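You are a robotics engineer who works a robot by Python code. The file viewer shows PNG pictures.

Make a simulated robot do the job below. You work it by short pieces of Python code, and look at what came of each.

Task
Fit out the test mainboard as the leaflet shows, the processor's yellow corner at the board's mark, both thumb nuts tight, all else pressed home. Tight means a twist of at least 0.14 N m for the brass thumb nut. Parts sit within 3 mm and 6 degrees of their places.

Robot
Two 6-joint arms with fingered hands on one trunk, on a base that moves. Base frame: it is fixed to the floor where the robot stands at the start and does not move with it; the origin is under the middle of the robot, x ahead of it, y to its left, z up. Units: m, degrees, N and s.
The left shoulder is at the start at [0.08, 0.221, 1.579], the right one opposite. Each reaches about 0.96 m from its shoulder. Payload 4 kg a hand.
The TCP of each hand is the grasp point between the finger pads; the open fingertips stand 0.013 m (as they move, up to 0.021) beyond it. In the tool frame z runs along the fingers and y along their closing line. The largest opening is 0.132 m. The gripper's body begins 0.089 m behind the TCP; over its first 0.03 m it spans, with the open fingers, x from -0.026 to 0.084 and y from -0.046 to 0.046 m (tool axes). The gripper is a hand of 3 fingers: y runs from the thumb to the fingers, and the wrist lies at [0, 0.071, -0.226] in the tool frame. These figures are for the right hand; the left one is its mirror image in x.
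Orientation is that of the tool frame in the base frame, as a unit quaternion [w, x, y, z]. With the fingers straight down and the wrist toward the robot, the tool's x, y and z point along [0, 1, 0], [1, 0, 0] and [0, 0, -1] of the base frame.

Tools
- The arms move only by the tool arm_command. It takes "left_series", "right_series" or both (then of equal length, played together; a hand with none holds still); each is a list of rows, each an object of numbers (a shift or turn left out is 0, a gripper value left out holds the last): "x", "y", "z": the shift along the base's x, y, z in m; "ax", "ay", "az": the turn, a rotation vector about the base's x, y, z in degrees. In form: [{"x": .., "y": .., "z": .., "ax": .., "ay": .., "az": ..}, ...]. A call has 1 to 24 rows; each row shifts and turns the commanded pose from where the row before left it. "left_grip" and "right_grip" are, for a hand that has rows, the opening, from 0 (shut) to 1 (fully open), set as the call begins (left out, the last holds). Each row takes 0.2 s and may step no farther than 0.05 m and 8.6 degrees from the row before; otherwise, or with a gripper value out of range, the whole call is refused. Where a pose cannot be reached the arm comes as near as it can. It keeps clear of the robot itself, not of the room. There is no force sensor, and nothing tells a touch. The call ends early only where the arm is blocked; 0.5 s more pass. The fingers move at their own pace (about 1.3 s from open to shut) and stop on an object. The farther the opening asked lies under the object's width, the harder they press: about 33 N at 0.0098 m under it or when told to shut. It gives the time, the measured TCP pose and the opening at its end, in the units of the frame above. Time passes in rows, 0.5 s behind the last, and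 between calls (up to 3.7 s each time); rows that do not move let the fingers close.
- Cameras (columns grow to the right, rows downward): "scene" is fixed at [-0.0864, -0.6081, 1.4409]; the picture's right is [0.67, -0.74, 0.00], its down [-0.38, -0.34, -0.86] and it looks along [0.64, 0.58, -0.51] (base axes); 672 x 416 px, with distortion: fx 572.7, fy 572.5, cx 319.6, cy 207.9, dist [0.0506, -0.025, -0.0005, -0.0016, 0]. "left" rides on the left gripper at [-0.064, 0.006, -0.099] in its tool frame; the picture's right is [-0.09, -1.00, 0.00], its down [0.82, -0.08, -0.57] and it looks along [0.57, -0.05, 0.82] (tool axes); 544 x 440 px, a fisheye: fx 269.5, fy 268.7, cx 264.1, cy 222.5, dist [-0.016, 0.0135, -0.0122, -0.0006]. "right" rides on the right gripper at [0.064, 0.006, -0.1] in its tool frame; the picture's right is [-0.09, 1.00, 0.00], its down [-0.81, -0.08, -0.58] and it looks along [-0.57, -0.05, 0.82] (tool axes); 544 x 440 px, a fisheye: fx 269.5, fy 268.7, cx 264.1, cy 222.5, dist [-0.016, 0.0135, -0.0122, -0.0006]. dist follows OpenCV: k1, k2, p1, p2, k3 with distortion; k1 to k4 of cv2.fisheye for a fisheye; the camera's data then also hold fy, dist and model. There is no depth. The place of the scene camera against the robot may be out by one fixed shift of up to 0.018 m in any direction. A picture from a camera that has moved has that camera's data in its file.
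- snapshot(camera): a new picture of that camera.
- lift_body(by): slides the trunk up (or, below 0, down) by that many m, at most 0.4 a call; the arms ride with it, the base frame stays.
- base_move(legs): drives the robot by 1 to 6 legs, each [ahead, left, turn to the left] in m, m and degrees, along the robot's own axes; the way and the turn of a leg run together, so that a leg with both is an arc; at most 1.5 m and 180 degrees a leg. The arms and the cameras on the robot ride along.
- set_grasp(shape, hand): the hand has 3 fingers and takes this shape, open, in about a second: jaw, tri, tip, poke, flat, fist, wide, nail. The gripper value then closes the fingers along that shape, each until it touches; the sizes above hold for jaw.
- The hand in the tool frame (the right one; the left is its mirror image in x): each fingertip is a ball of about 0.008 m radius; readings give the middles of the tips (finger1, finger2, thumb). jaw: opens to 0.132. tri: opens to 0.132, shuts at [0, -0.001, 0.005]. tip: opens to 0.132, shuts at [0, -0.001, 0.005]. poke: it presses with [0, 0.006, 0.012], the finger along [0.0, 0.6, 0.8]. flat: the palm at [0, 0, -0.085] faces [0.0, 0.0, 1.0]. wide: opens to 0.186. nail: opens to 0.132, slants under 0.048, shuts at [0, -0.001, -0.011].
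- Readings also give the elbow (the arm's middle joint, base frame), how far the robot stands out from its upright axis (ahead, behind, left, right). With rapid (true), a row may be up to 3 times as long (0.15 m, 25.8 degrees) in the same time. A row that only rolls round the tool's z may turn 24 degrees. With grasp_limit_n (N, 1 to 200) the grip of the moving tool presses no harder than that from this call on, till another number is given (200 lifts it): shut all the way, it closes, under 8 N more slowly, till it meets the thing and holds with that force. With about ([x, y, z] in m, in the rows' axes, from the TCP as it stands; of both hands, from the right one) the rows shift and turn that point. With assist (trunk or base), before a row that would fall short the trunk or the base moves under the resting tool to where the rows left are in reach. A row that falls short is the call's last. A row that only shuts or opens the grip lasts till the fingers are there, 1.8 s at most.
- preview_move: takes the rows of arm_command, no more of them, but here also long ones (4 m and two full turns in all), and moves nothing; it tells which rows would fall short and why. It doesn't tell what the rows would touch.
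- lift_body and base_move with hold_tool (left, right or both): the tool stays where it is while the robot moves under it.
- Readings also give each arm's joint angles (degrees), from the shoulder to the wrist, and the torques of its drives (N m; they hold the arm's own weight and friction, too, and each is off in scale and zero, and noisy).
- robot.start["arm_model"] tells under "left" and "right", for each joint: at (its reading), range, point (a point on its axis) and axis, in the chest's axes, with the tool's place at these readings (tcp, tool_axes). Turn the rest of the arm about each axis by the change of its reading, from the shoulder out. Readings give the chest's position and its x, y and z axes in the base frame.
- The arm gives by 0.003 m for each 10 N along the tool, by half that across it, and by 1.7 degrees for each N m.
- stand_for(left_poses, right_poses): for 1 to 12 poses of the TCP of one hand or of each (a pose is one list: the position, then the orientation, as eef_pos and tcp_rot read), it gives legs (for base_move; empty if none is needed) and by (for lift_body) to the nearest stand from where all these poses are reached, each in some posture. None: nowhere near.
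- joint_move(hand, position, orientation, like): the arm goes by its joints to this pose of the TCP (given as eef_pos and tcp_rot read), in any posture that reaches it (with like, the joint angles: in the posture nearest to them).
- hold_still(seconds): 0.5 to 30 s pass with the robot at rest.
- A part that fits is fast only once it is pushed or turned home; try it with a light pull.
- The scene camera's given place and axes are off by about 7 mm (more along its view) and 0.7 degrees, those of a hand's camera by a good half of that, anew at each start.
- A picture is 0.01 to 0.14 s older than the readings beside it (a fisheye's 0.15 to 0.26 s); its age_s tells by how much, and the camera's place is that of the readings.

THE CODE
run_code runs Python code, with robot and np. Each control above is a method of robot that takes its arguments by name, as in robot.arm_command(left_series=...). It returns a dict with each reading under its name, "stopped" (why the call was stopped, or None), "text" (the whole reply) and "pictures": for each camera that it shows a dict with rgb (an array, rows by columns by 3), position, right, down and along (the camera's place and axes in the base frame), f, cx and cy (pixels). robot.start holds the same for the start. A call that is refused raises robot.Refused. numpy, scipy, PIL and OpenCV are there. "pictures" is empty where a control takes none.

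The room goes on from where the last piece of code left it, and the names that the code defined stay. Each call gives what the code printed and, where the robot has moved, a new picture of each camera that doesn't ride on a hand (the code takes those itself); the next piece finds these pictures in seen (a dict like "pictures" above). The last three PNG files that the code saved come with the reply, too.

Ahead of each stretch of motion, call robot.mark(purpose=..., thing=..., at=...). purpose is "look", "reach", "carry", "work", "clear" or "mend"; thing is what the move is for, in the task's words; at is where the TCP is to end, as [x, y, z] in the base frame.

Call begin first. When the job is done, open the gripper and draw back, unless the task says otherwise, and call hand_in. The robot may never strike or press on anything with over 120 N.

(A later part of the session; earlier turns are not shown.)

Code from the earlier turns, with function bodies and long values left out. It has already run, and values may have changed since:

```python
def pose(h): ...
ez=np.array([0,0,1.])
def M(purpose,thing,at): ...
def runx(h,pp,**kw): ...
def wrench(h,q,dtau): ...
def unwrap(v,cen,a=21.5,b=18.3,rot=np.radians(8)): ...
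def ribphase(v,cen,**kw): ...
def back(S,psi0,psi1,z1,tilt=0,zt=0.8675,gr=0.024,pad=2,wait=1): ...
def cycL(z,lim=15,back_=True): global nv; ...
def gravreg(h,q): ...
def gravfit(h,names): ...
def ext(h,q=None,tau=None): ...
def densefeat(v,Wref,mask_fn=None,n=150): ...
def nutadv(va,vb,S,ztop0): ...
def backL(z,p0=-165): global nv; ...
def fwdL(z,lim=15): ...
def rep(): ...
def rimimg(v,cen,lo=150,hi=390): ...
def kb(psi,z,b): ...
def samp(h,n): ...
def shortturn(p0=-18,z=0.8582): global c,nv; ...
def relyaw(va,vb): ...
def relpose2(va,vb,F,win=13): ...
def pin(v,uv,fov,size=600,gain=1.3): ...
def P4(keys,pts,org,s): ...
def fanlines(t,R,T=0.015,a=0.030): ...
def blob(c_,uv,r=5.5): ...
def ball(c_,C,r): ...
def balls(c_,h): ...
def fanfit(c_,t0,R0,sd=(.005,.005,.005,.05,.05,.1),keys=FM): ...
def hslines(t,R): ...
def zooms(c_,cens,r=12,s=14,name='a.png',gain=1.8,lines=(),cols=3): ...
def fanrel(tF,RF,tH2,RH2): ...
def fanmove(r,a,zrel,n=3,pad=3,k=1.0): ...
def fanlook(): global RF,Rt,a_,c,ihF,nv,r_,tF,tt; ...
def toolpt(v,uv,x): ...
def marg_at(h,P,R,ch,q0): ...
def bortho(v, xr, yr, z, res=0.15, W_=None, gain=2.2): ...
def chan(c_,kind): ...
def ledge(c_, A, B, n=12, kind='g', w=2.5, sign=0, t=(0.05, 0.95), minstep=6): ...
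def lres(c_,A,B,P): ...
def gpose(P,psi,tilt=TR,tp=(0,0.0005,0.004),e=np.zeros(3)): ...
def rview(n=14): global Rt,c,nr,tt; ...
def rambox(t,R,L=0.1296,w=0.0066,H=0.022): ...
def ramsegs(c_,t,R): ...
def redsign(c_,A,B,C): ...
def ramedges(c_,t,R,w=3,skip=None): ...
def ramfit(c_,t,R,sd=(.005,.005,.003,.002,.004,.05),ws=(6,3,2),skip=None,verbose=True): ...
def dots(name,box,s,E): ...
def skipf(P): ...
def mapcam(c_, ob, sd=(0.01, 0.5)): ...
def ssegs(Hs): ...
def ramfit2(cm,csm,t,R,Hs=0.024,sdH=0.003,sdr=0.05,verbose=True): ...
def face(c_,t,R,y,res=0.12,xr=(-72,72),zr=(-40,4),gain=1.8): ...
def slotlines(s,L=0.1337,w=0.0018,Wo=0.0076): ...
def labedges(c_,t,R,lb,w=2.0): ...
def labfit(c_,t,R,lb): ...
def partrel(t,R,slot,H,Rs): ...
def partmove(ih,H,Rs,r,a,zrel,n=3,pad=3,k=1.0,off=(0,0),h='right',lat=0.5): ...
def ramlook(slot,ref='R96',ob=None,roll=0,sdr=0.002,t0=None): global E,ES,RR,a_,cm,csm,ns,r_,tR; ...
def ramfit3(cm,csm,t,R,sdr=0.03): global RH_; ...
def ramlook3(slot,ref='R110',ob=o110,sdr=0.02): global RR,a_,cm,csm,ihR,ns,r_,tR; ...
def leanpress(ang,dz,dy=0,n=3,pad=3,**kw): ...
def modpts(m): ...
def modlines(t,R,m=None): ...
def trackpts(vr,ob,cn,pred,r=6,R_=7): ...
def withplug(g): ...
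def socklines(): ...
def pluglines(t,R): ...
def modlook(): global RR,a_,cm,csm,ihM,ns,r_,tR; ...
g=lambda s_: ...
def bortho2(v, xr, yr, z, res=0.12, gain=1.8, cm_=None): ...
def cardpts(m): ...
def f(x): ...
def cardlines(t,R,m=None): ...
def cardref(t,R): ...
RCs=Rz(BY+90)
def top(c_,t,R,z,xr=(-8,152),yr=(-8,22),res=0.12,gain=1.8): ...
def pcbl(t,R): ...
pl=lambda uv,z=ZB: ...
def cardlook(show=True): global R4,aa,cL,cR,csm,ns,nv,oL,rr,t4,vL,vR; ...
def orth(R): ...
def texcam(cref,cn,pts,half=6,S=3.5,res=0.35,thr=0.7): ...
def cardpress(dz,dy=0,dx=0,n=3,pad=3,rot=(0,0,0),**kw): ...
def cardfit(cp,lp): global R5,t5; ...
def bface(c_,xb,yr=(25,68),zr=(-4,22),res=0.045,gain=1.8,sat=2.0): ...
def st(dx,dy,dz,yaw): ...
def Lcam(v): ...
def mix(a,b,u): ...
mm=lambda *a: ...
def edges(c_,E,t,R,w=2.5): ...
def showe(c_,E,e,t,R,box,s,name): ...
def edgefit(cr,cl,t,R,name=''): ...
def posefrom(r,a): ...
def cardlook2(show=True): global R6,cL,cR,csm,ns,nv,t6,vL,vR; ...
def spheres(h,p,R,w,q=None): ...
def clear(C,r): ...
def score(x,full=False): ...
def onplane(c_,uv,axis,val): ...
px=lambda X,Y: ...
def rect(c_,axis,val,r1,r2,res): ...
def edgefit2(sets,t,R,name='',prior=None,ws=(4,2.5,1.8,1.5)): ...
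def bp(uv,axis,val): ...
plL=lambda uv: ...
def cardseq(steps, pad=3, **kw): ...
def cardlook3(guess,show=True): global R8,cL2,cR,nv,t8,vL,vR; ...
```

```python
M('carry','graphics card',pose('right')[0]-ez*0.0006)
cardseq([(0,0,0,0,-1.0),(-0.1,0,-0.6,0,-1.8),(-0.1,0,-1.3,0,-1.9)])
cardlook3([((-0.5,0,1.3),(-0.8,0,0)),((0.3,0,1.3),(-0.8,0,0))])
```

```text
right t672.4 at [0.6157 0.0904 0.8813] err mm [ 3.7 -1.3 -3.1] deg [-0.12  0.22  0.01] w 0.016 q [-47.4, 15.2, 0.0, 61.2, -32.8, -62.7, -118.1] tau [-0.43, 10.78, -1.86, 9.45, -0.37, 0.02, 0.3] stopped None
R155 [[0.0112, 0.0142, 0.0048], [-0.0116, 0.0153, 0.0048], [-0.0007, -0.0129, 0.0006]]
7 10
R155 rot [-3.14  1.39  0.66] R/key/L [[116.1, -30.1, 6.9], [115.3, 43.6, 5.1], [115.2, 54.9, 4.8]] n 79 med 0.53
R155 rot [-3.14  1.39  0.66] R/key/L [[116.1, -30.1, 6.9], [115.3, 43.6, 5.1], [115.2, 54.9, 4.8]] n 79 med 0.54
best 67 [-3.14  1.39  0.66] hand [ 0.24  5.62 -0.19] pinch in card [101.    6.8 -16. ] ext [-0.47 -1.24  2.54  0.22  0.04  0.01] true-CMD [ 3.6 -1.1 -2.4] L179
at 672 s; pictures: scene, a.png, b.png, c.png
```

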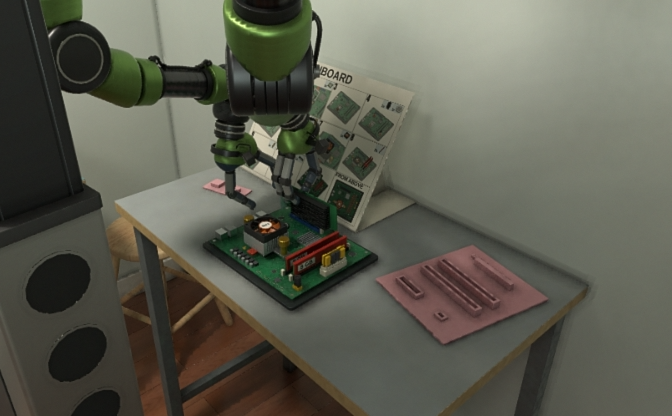

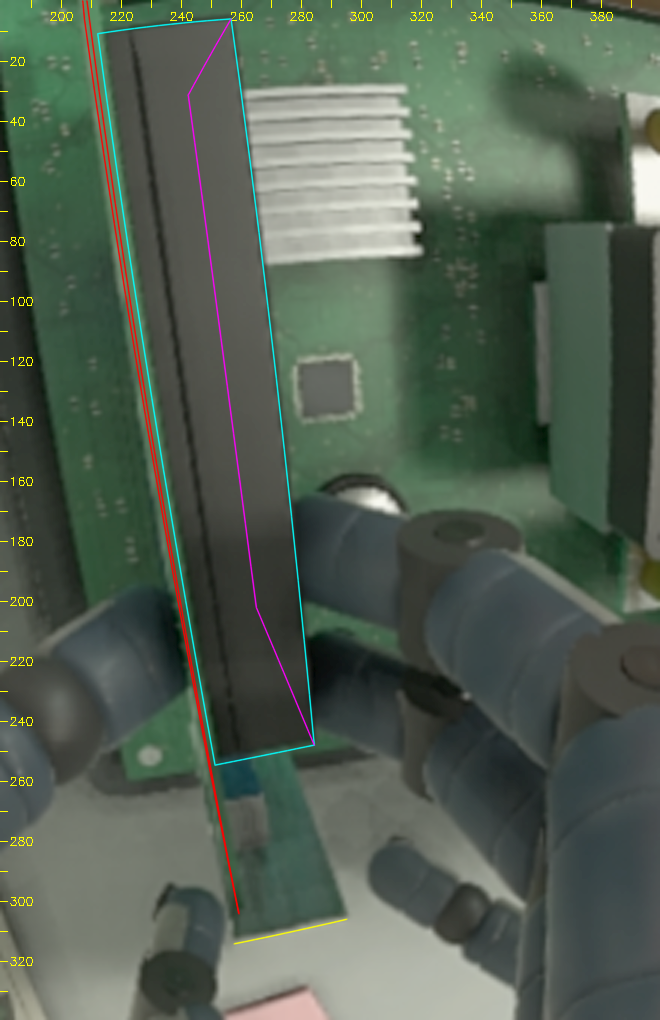

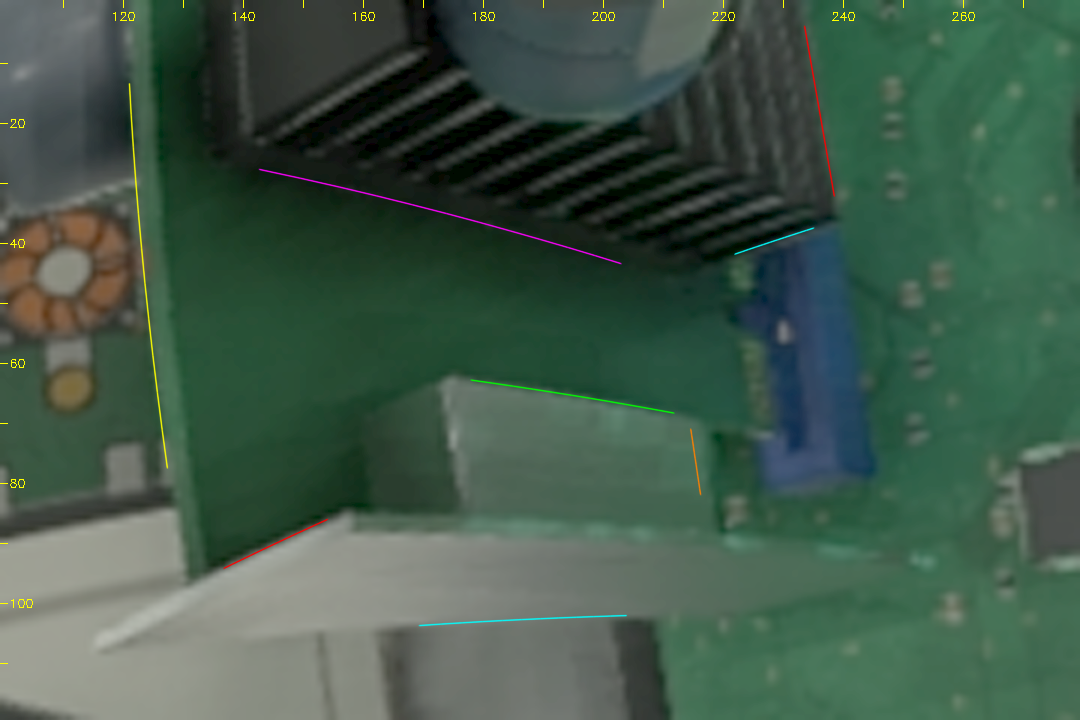

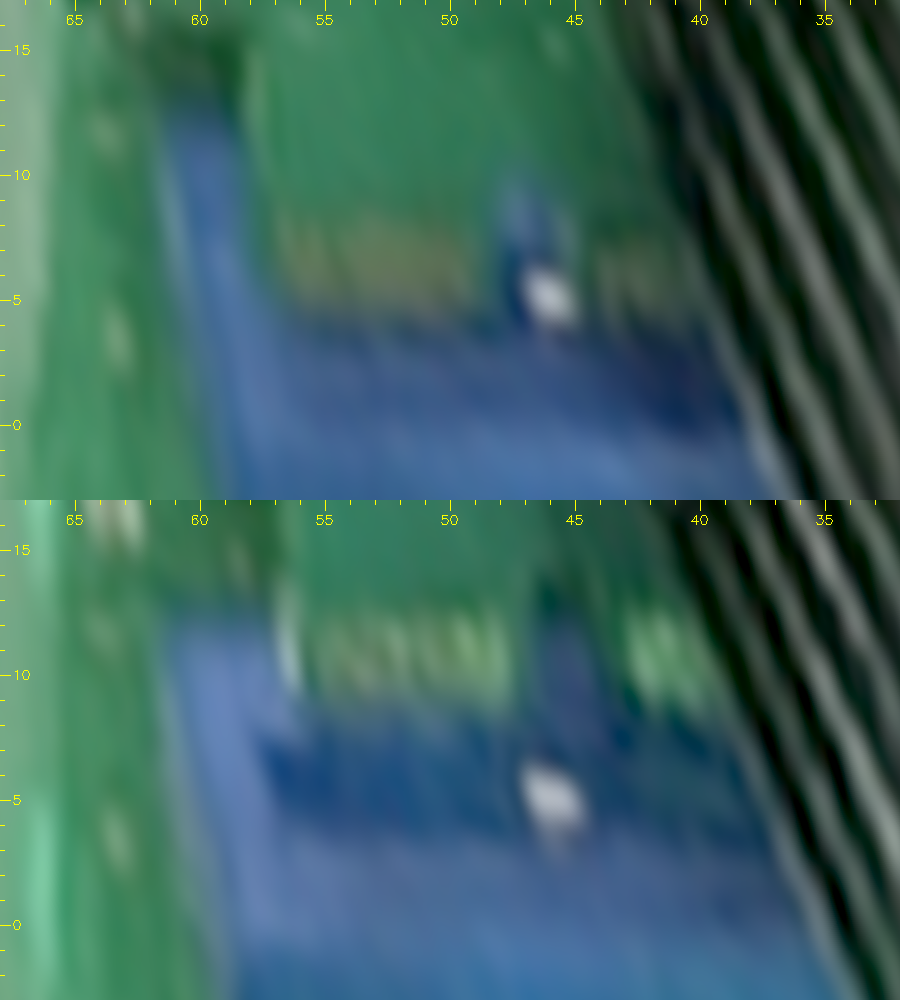

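```python
M('mend','graphics card',pose('right')[0]+ez*0.001)
cardseq([(0,0,1.0),(0,0,1.2,1.4,-0.7,-0.4),(0,0.1,1.1,2.8,-1.4,-0.85)])
cardlook3([((-0.4,0,1.6),(-0.4,0,0)),((-1,-1.5,1.4),(-1.8,0.7,0.3))])
```

```text
right t673.7 at [0.616  0.0899 0.8843] err mm [ 3.9 -1.7 -1.2] deg [-0.07 -0.13 -0.01] w 0.0166 q [-46.0, 15.3, 0.0, 61.8, -29.6, -62.9, -119.6] tau [-1.46, 9.99, -2.07, 9.03, -0.43, 0.03, 0.29] stopped None
R156 [[0.0112, 0.0142, 0.0048], [-0.0116, 0.0153, 0.0048], [-0.0007, -0.0129, 0.0006]]
6 10
R156 rot [-0.38 -0.05 -0.31] R/key/L [[112.5, -29.3, 6.2], [112.9, 44.4, 6.3], [113.0, 55.7, 6.3]] n 85 med 0.55
R156 rot [-0.38 -0.05 -0.31] R/key/L [[112.5, -29.3, 6.2], [112.9, 44.4, 6.3], [113.0, 55.7, 6.3]] n 85 med 0.58
best 68 [-0.38 -0.05 -0.31] hand [ 2.76  4.16 -1.03] pinch in card [101.    6.8 -15.9] ext [-1.63 -0.59  1.31  0.01 -0.27  0.04] true-CMD [ 3.5 -1.4 -2.2] L180
at 674 s; pictures: scene, a.png, b.png, c.png
```

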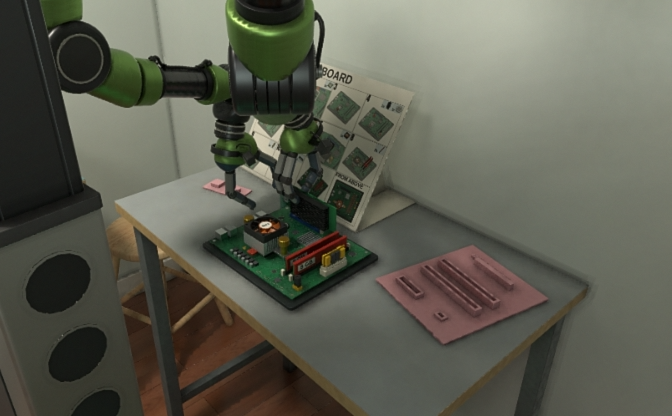

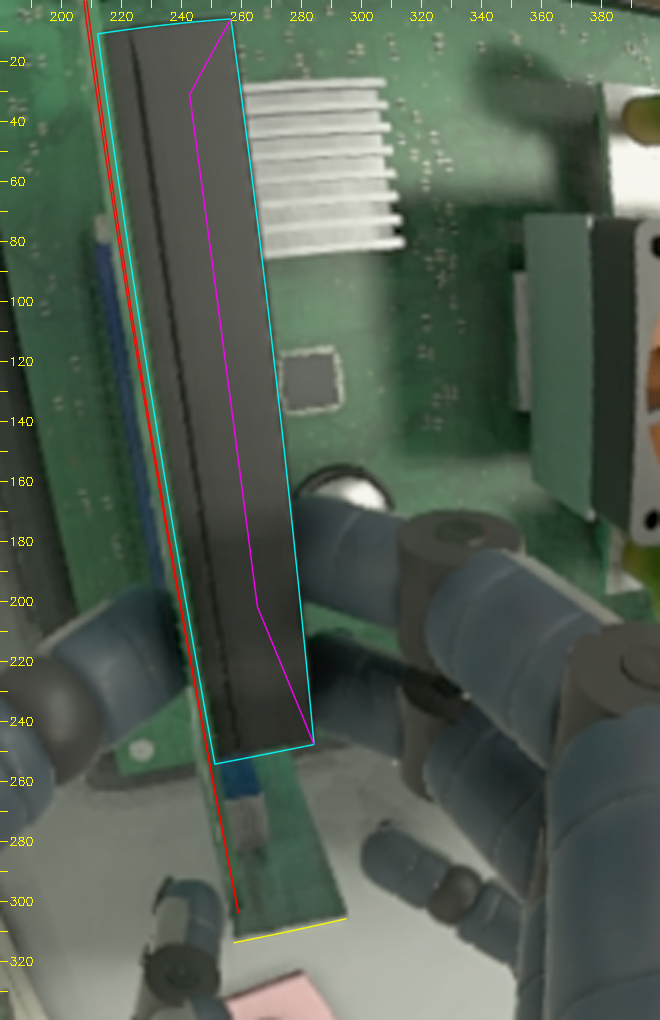

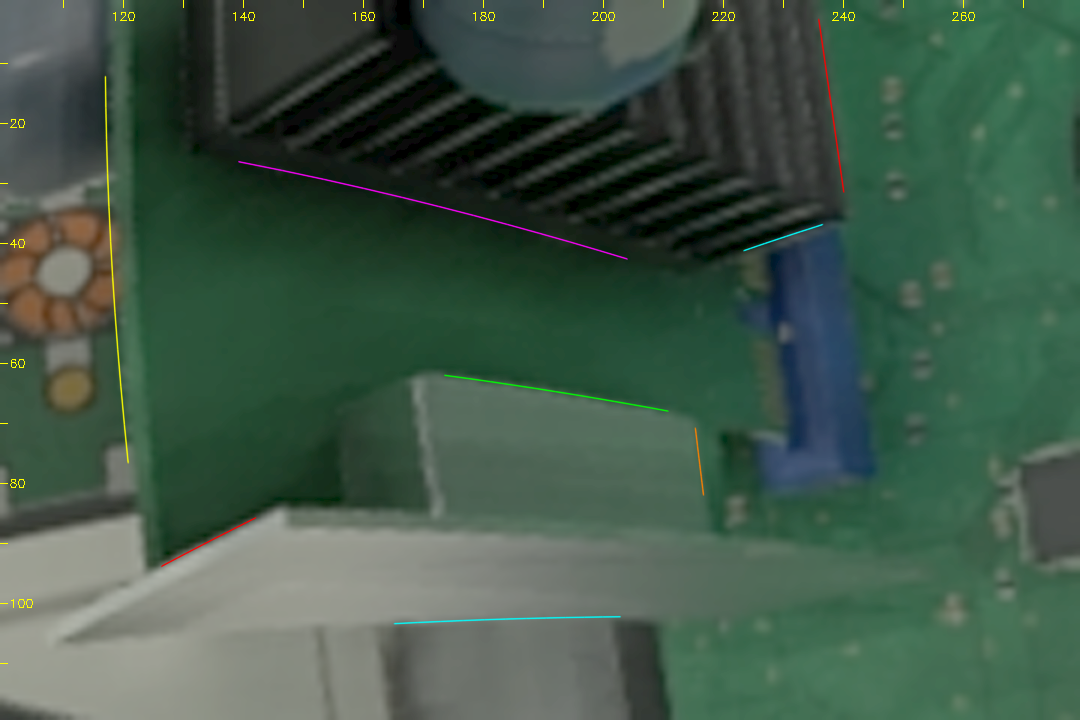

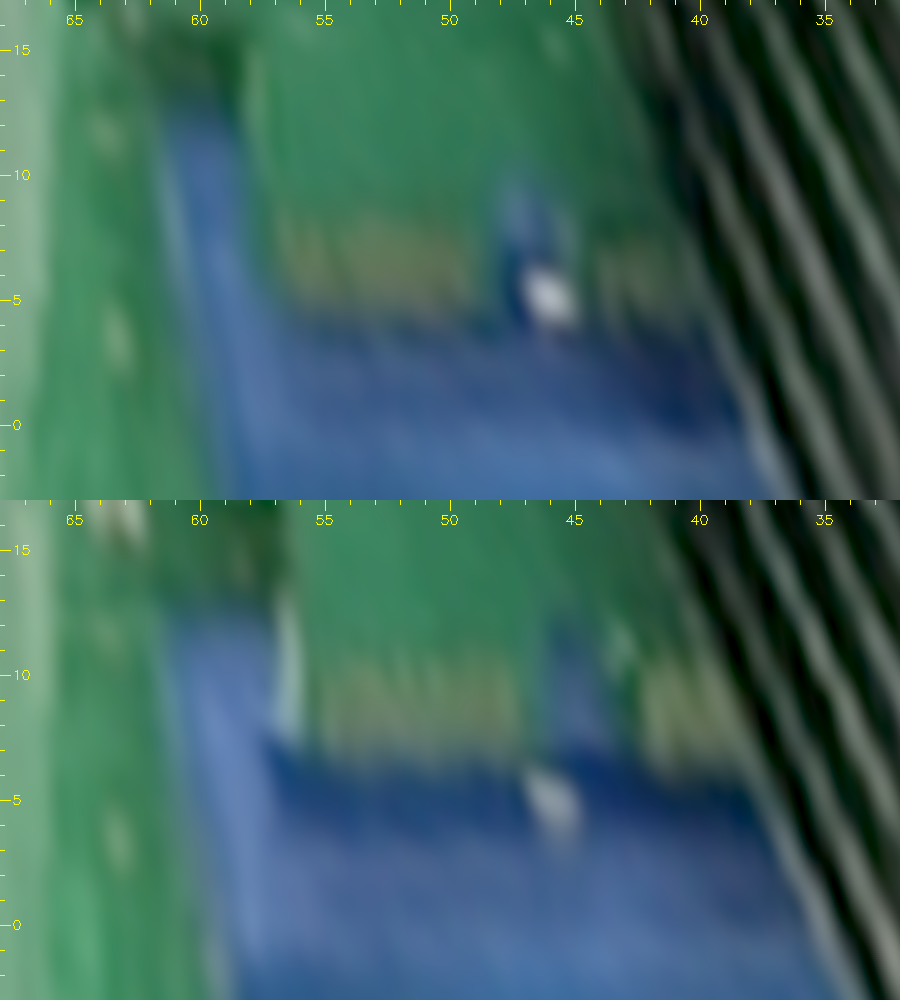

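```python
M('carry','graphics card',pose('right')[0]-ez*0.0015)
cardseq([(0.1,0,-1.1,0,0,0.08),(0.2,0,-2.2,0,0,0.15)])
cardlook3([((-0.5,0,0.5),(-0.4,0,-0.2)),((-0.2,0,0),(-0.8,0,0))])
```

```text
right t674.8 at [0.6151 0.0906 0.8825] err mm [ 3.  -1.2 -0.8] deg [-0.07 -0.29 -0.15] w 0.0167 q [-46.0, 15.4, 0.0, 61.4, -29.7, -62.6, -119.4] tau [-0.56, 9.6, -2.45, 7.06, -0.39, 0.27, 0.38] stopped None
R157 [[0.0112, 0.0142, 0.0048], [-0.0116, 0.0153, 0.0048], [0.0013, -0.0122, 0.0014]]
6 10
R157 rot [-1.24 -0.44 -0.14] R/key/L [[112.7, -29.2, 4.9], [112.9, 44.5, 5.5], [112.9, 55.8, 5.6]] n 81 med 0.56
R157 rot [-1.24 -0.44 -0.15] R/key/L [[112.7, -29.2, 4.9], [112.9, 44.5, 5.5], [112.9, 55.8, 5.6]] n 82 med 0.54
best 74 [-1.24 -0.44 -0.14] hand [ 2.59  4.12 -0.96] pinch in card [101.    6.7 -16. ] ext [ 1.48  0.21 -4.78 -0.07  0.03 -0.01] true-CMD [ 2.8 -1.9 -1.1] L181
at 675 s; pictures: scene, a.png, b.png, c.png
```

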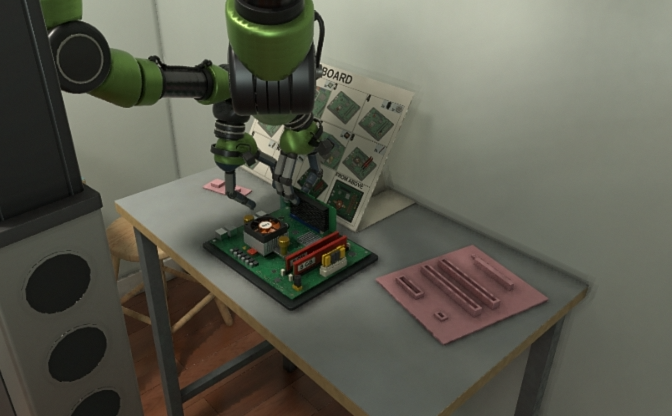

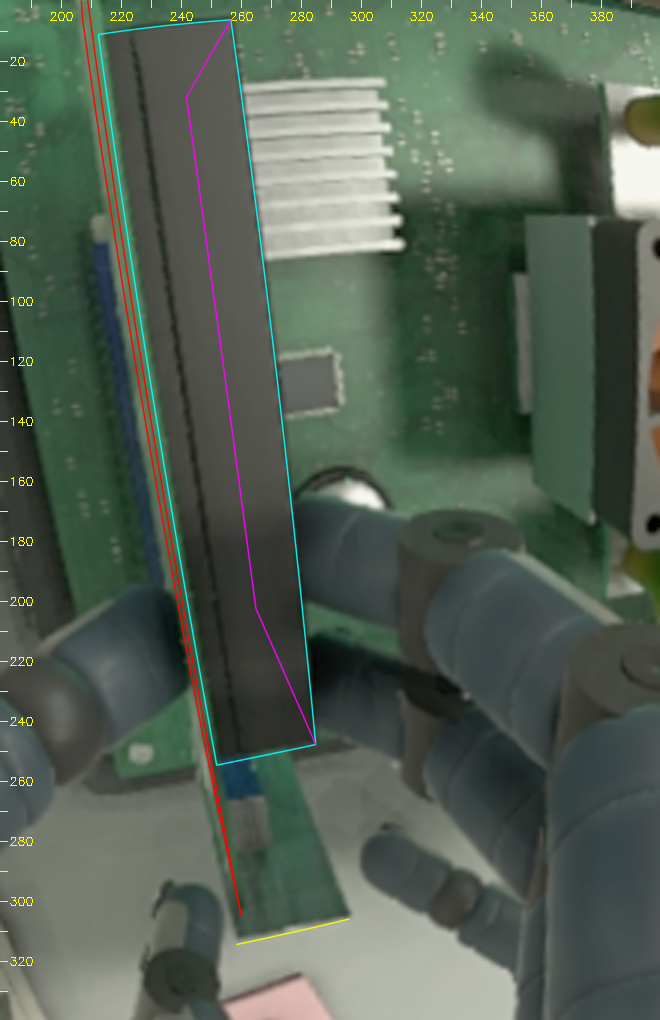

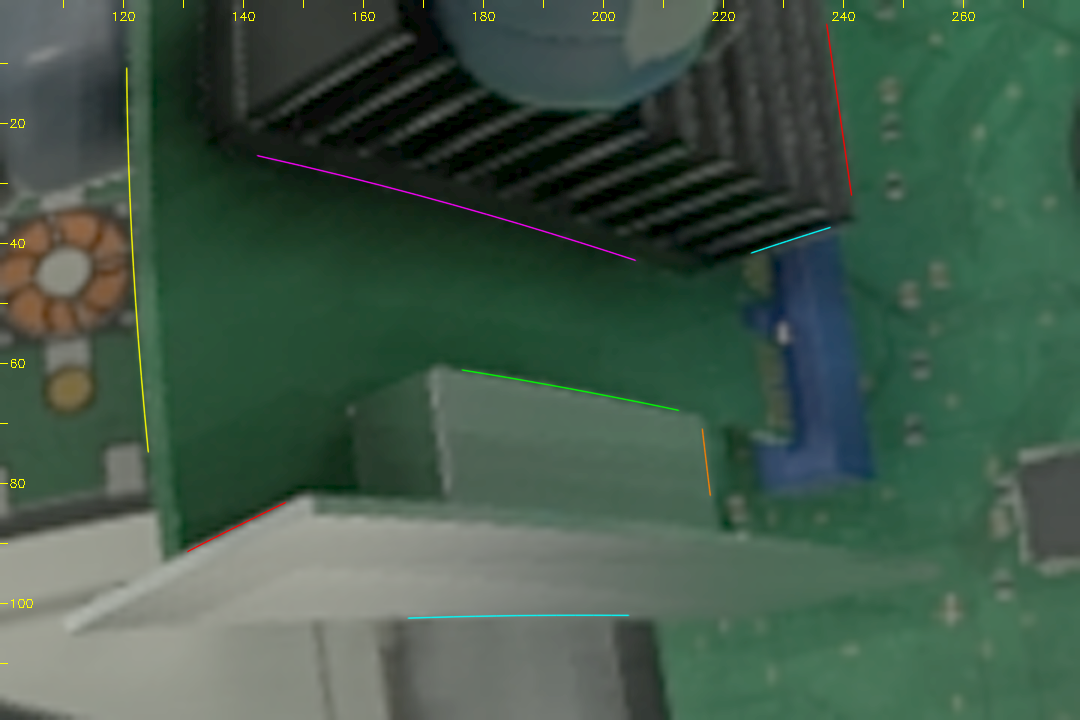

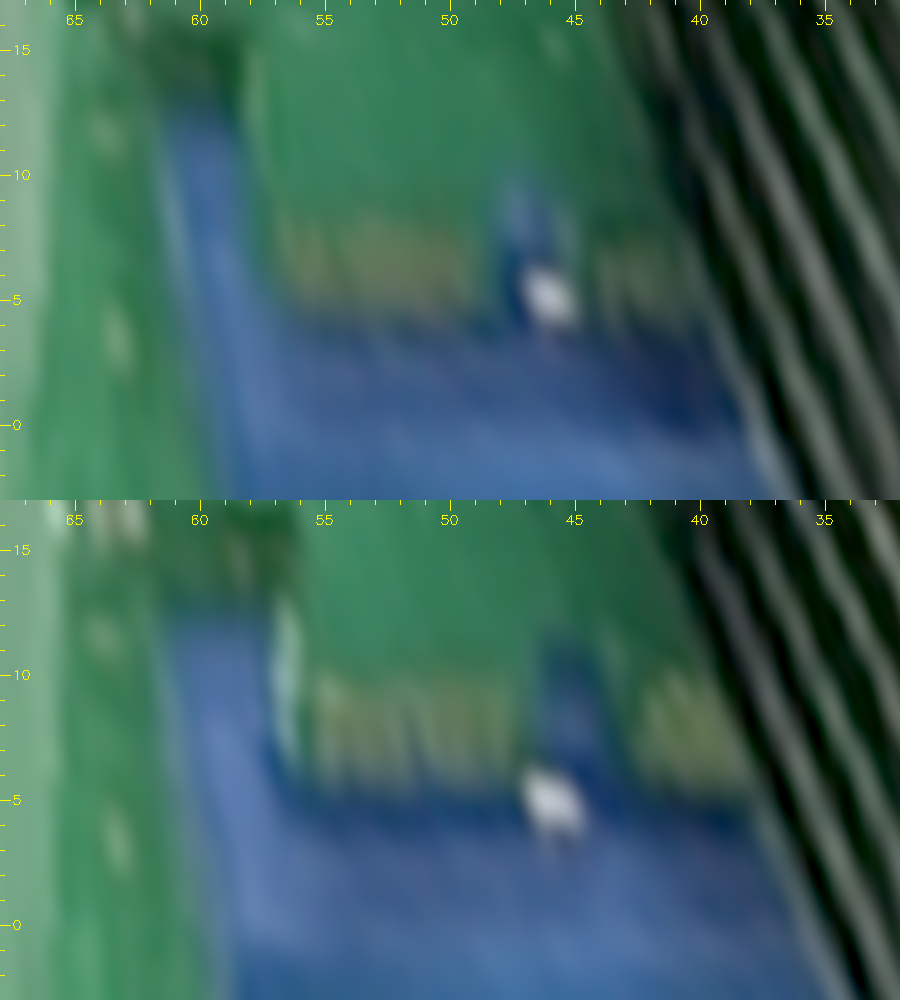

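```python
M('work','graphics card',pose('right')[0]-ez*0.003)
cardseq([(0.25,0,-0.8),(0.35,0,-1.9),(0.35,-0.3,-3.0,0.2)])
cardlook3([((-0.5,0,-1.8),(-1.2,0,-0.2)),((-0.5,0,0.0),(-1.2,-1,0))])
```

```text
right t676.1 at [0.6161 0.0905 0.8818] err mm [ 3.7 -1.6  1.5] deg [ 0.18 -0.09 -0.03] w 0.0167 q [-45.9, 15.8, 0.0, 60.6, -29.2, -62.2, -119.6] tau [-1.71, 9.28, -2.63, 8.05, -0.14, 0.56, 0.36] stopped None
R158 [[0.0112, 0.0142, 0.0048], [-0.0116, 0.0153, 0.0048], [0.0013, -0.0122, 0.0014]]
6 10
R158 rot [-0.59  0.69 -0.21] R/key/L [[112.6, -29.0, 4.7], [112.9, 44.7, 3.8], [112.9, 56.0, 3.7]] n 86 med 0.63
R158 rot [-0.59  0.69 -0.21] R/key/L [[112.6, -29.0, 4.7], [112.9, 44.7, 3.8], [112.9, 56.0, 3.7]] n 86 med 0.6
best 68 [-0.59  0.69 -0.21] hand [ 3.    3.95 -0.99] pinch in card [101.3   6.6 -16.2] ext [-0.3   1.14 -3.63  0.03 -0.19  0.17] true-CMD [ 3.2 -0.7  0.4] L182
at 676 s; pictures: scene, a.png, b.png, c.png
```

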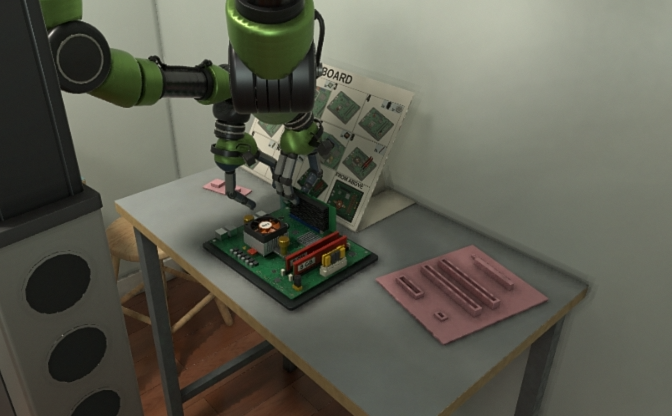

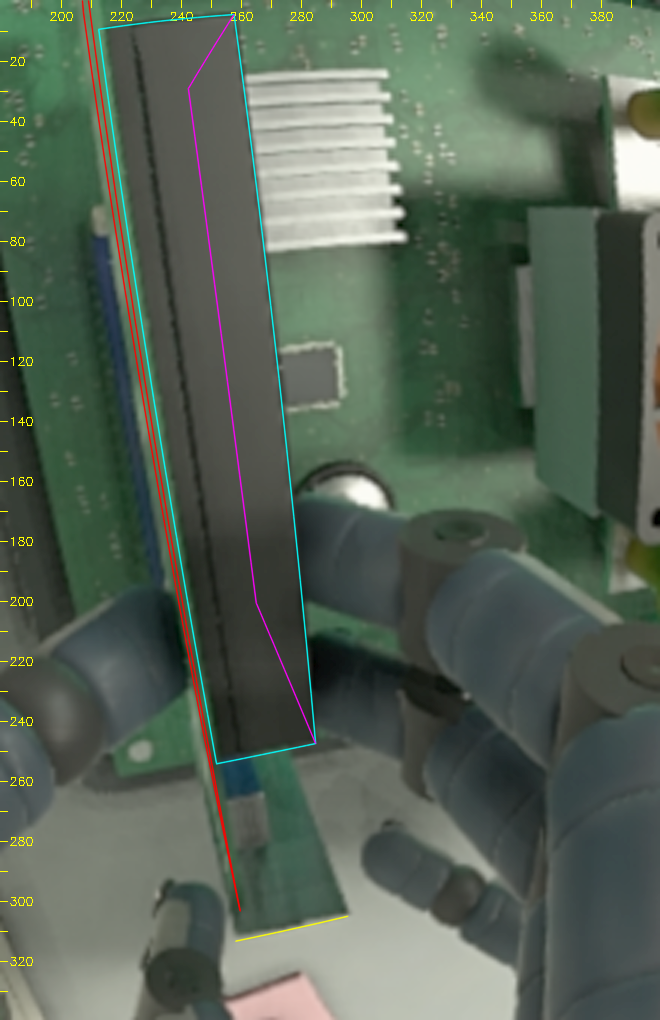

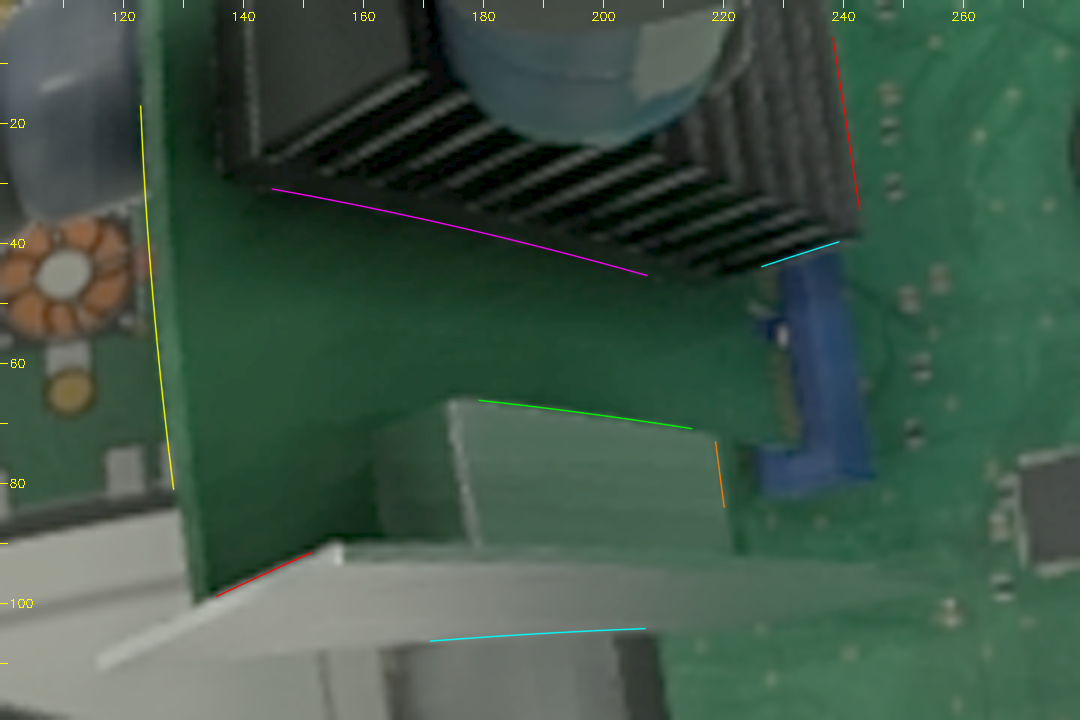

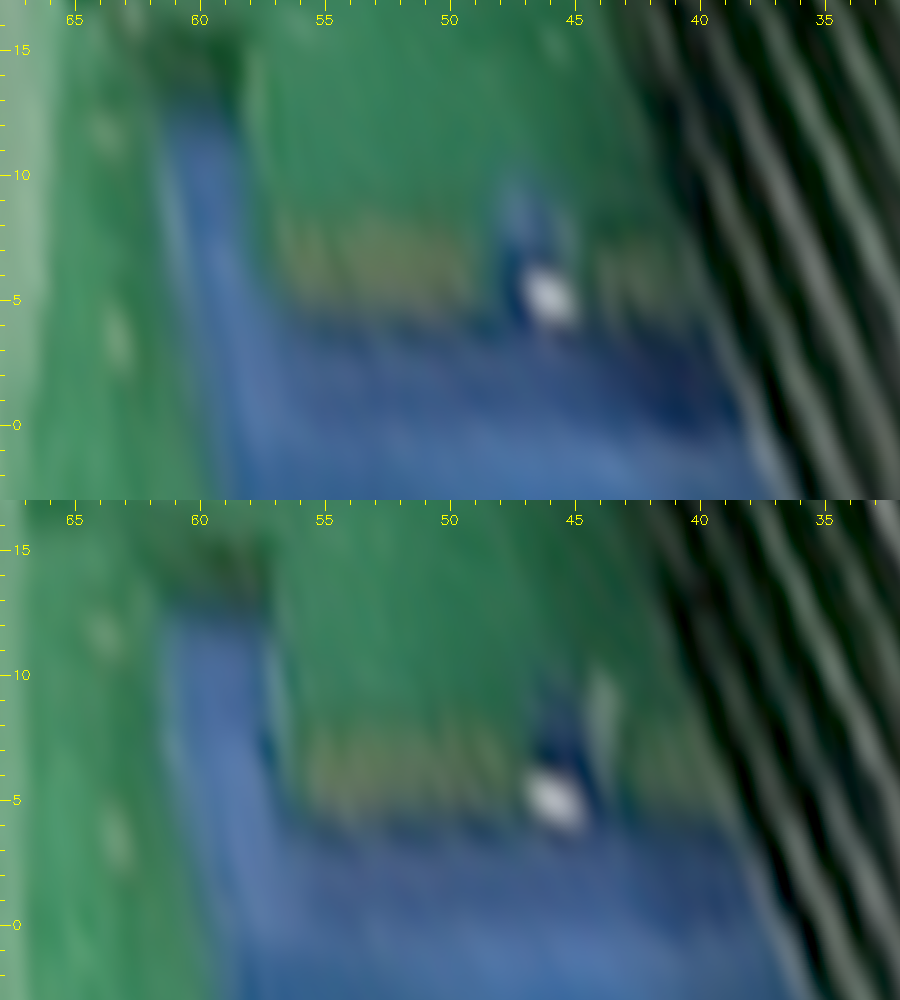

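```python
M('work','graphics card',pose('right')[0]-ez*0.002)
cardseq([(0.7,-0.1,-0.7,0,0.1,0.05),(1.5,-0.2,-1.5,0,0.2,0.1),(2.2,-0.3,-2.3,0,0.3,0.15)])
cardlook3([((-0.5,0,-1.8),(-0.6,2.0,-0.2)),((-0.3,0,-2.0),(-0.6,0,-0.2)),((-0.5,0,-0.5),(-0.6,1,0))])
```

```text
right t677.4 at [0.6172 0.0932 0.8801] err mm [ 4.3 -1.1  2.1] deg [-0.07  0.32 -0.23] w 0.0166 q [-45.9, 16.8, 0.0, 58.9, -29.3, -62.3, -119.6] tau [-1.16, 9.75, -2.79, 7.74, 0.19, 1.11, 0.79] stopped None
R159 [[0.0123, 0.0146, 0.0045], [-0.0116, 0.0153, 0.0048], [0.0013, -0.0122, 0.0014]]
6 10
R159 rot [-0.01  1.79 -0.17] R/key/L [[112.7, -28.6, 4.9], [112.9, 45.1, 2.6], [113.0, 56.4, 2.2]] n 88 med 0.75
R159 rot [-0.    1.79 -0.17] R/key/L [[112.7, -28.6, 4.9], [112.9, 45.1, 2.6], [113.0, 56.4, 2.2]] n 88 med 0.76
R159 rot [-0.01  1.79 -0.17] R/key/L [[112.7, -28.6, 4.9], [112.9, 45.1, 2.6], [113.0, 56.4, 2.2]] n 88 med 0.76
best 69 [-0.01  1.79 -0.17] hand [ 3.49  4.56 -0.94] pinch in card [101.5   6.5 -16.5] ext [ 2.11  2.93 -7.63  0.18 -0.02 -0.02] true-CMD [ 3.6 -1.4  1.5] L183
at 677 s; pictures: scene, a.png, b.png, c.png
```

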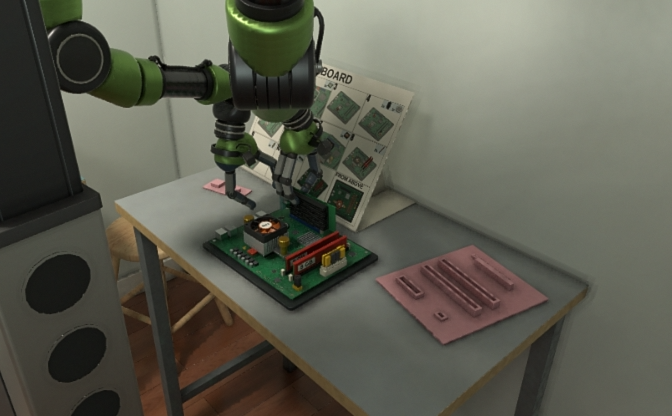

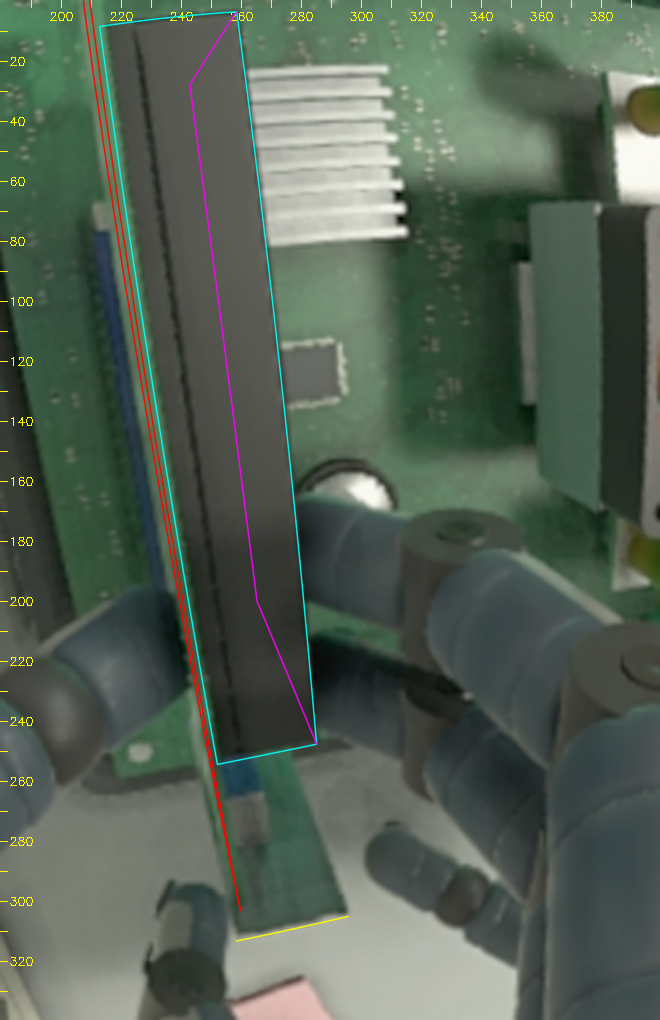

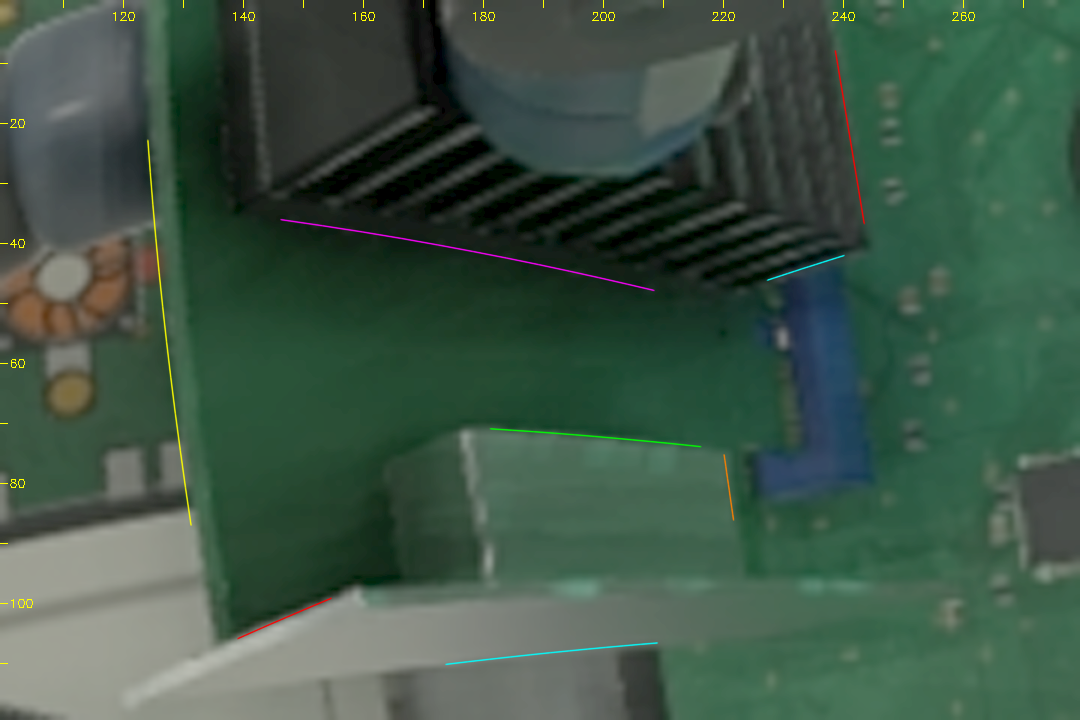

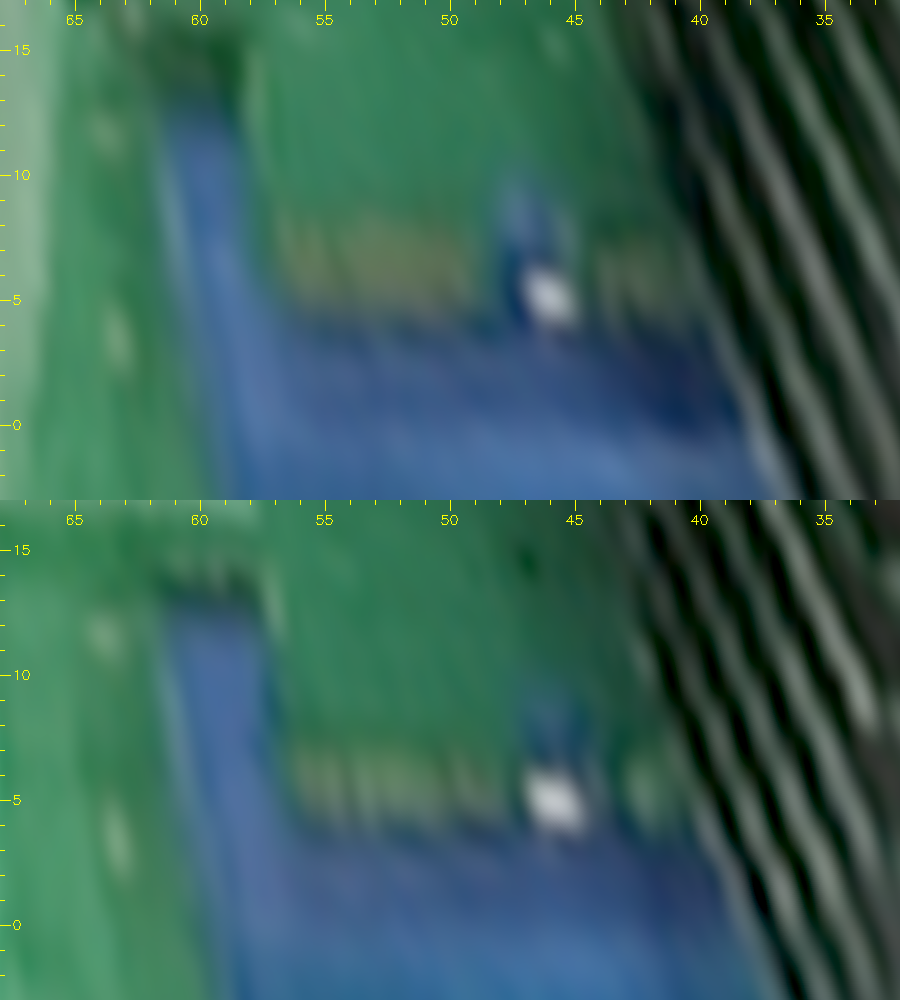

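```python
M('work','graphics card',pose('right')[0]-ez*0.001)
cardseq([(0.3,0,0.2,0,-1.3),(0.5,0,0.2,0,-2.6),(0.5,0,0,0,-3.8)])
cardlook3([((-0.2,0,-1.0),(-0.3,1.8,-0.2)),((-0.1,0,-2.2),(-0.3,0,-0.2))])
```

```text
right t678.7 at [0.6172 0.0918 0.8791] err mm [ 4.3 -2.7  1.1] deg [-0.53  0.23 -0.17] w 0.0166 q [-44.8, 14.7, 0.0, 62.0, -27.3, -60.1, -120.2] tau [-1.42, 9.49, -2.74, 7.18, 0.16, 1.37, 0.73] stopped None
R160 [[0.0123, 0.0146, 0.0045], [-0.0116, 0.0153, 0.0048], [0.0013, -0.0122, 0.0014]]
6 10
R160 rot [ 0.21  1.52 -0.28] R/key/L [[112.8, -28.7, 4.2], [113.2, 45.0, 2.2], [113.3, 56.3, 1.9]] n 88 med 0.51
R160 rot [ 0.21  1.52 -0.28] R/key/L [[112.8, -28.7, 4.2], [113.2, 45.0, 2.2], [113.3, 56.3, 1.9]] n 88 med 0.51
best 69 [ 0.21  1.52 -0.28] hand [ 3.36  1.46 -0.9 ] pinch in card [101.7   6.6 -16.6] ext [ 3.17  4.09 -9.9   0.07 -0.01  0.08] true-CMD [ 3.9 -2.   1.1] L184
at 679 s; pictures: scene, a.png, b.png, c.png
```

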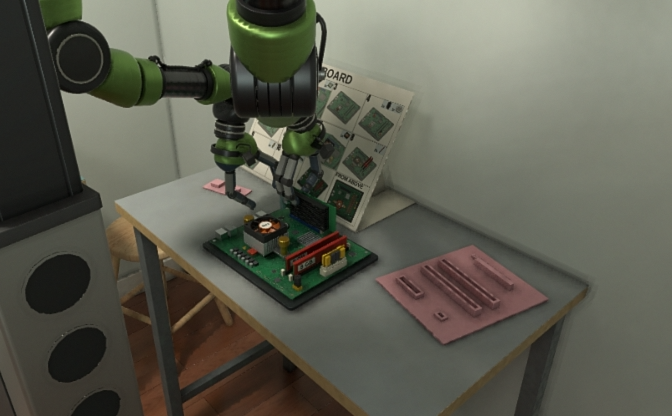

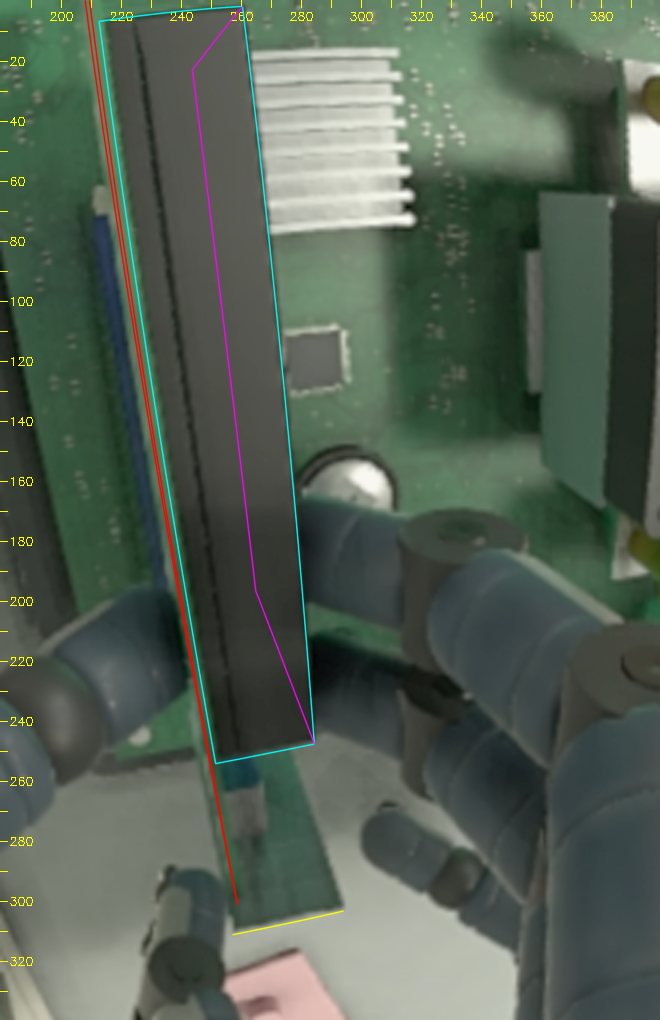

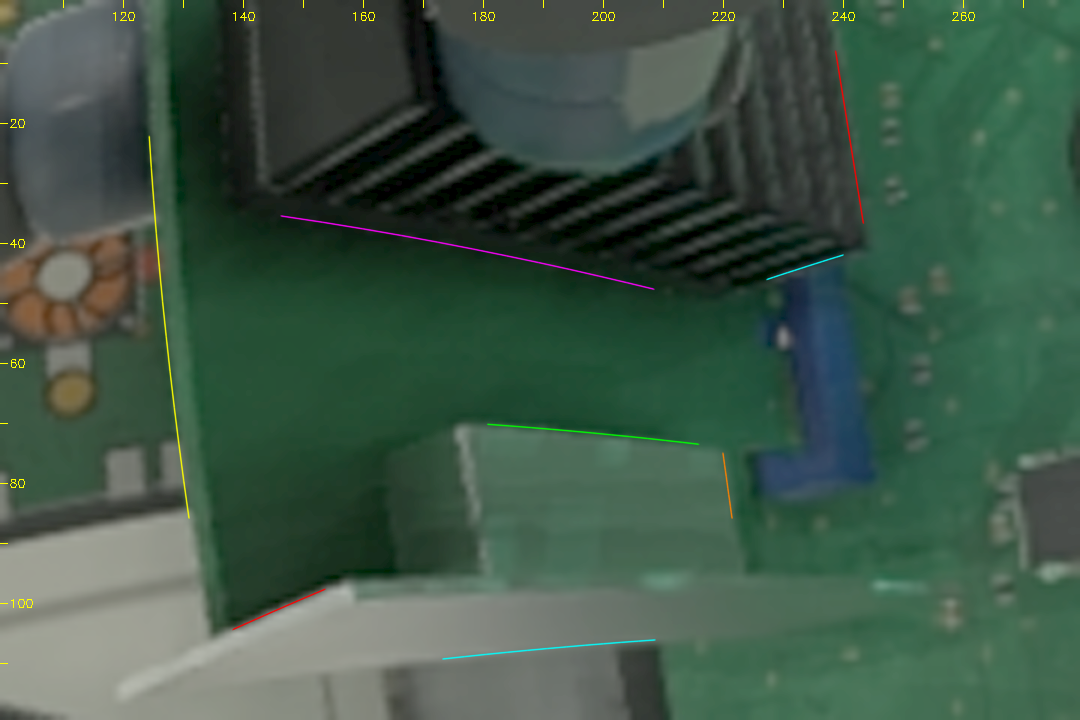

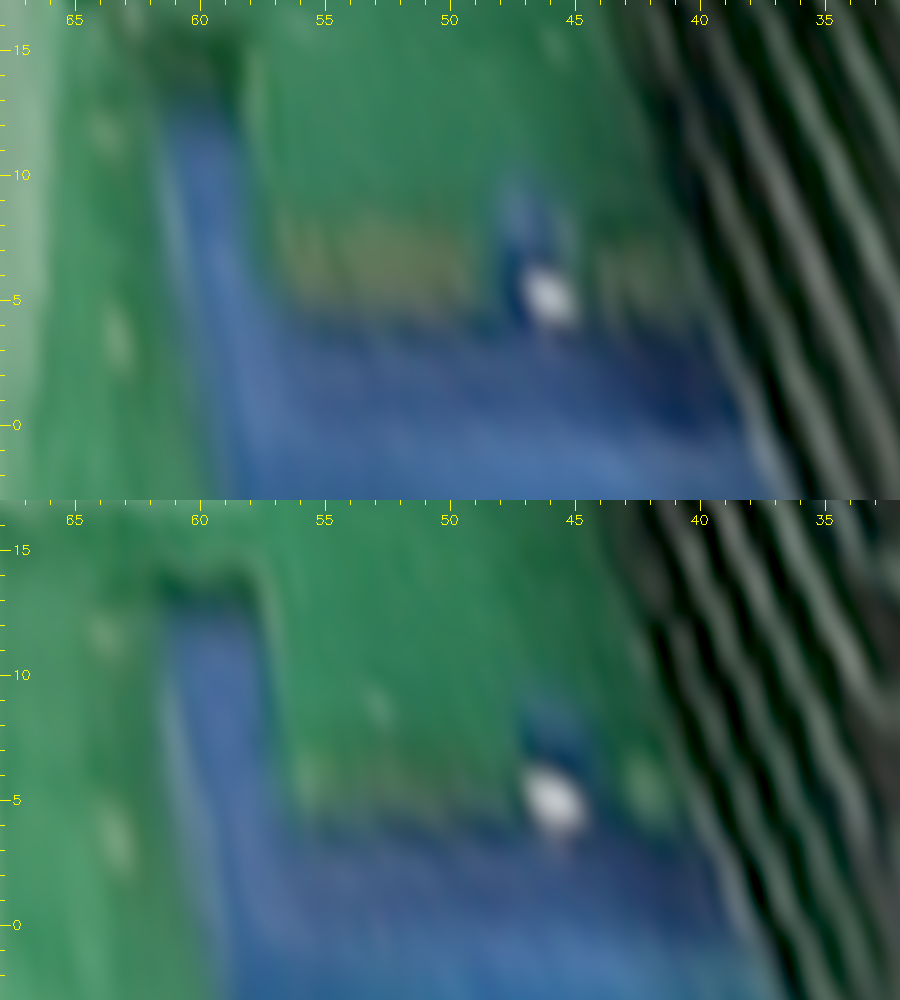

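```python
M('work','graphics card',pose('right')[0]-ez*0.003)
cardseq([(-0.3,0,-1.5,0,-0.6),(-0.7,-0.1,-3.1,0,-1.2),(-1.2,-0.2,-4.8,0,-1.8)])
cardlook3([((-0.2,0,-2.0),(0,2.2,-0.2)),((-0.1,0,-3.2),(0,0.8,-0.2)),((-0.1,0,-4.5),(0,0,-0.2))])
```

```text
right t680.0 at [0.6155 0.0914 0.8781] err mm [ 2.5 -1.8  4.9] deg [-0.32 -0.12 -0.18] w 0.0166 q [-44.1, 13.6, 0.0, 63.2, -26.2, -58.3, -120.3] tau [-1.44, 7.0, -2.4, 4.81, 0.59, 1.78, 0.88] stopped None
R161 [[0.0123, 0.0146, 0.0045], [-0.0116, 0.0153, 0.0048], [0.0013, -0.0122, 0.0014]]
4 10
R161 rot [-0.63  0.27 -0.17] R/key/L [[112.9, -28.5, 2.2], [113.1, 45.2, 1.9], [113.1, 56.5, 1.8]] n 81 med 0.53
R161 rot [-0.63  0.27 -0.16] R/key/L [[112.9, -28.5, 2.2], [113.1, 45.2, 1.9], [113.1, 56.5, 1.8]] n 81 med 0.53
R161 rot [-0.63  0.27 -0.17] R/key/L [[112.9, -28.5, 2.2], [113.1, 45.2, 1.9], [113.1, 56.5, 1.8]] n 81 med 0.53
best 65 [-0.63  0.27 -0.17] hand [ 2.94 -0.98 -0.78] pinch in card [101.3   6.5 -17. ] ext [  5.02   6.16 -18.94   0.15   0.13   0.12] true-CMD [ 2.9 -2.1  4.6] L185
at 680 s; pictures: scene, a.png, b.png, c.png
```

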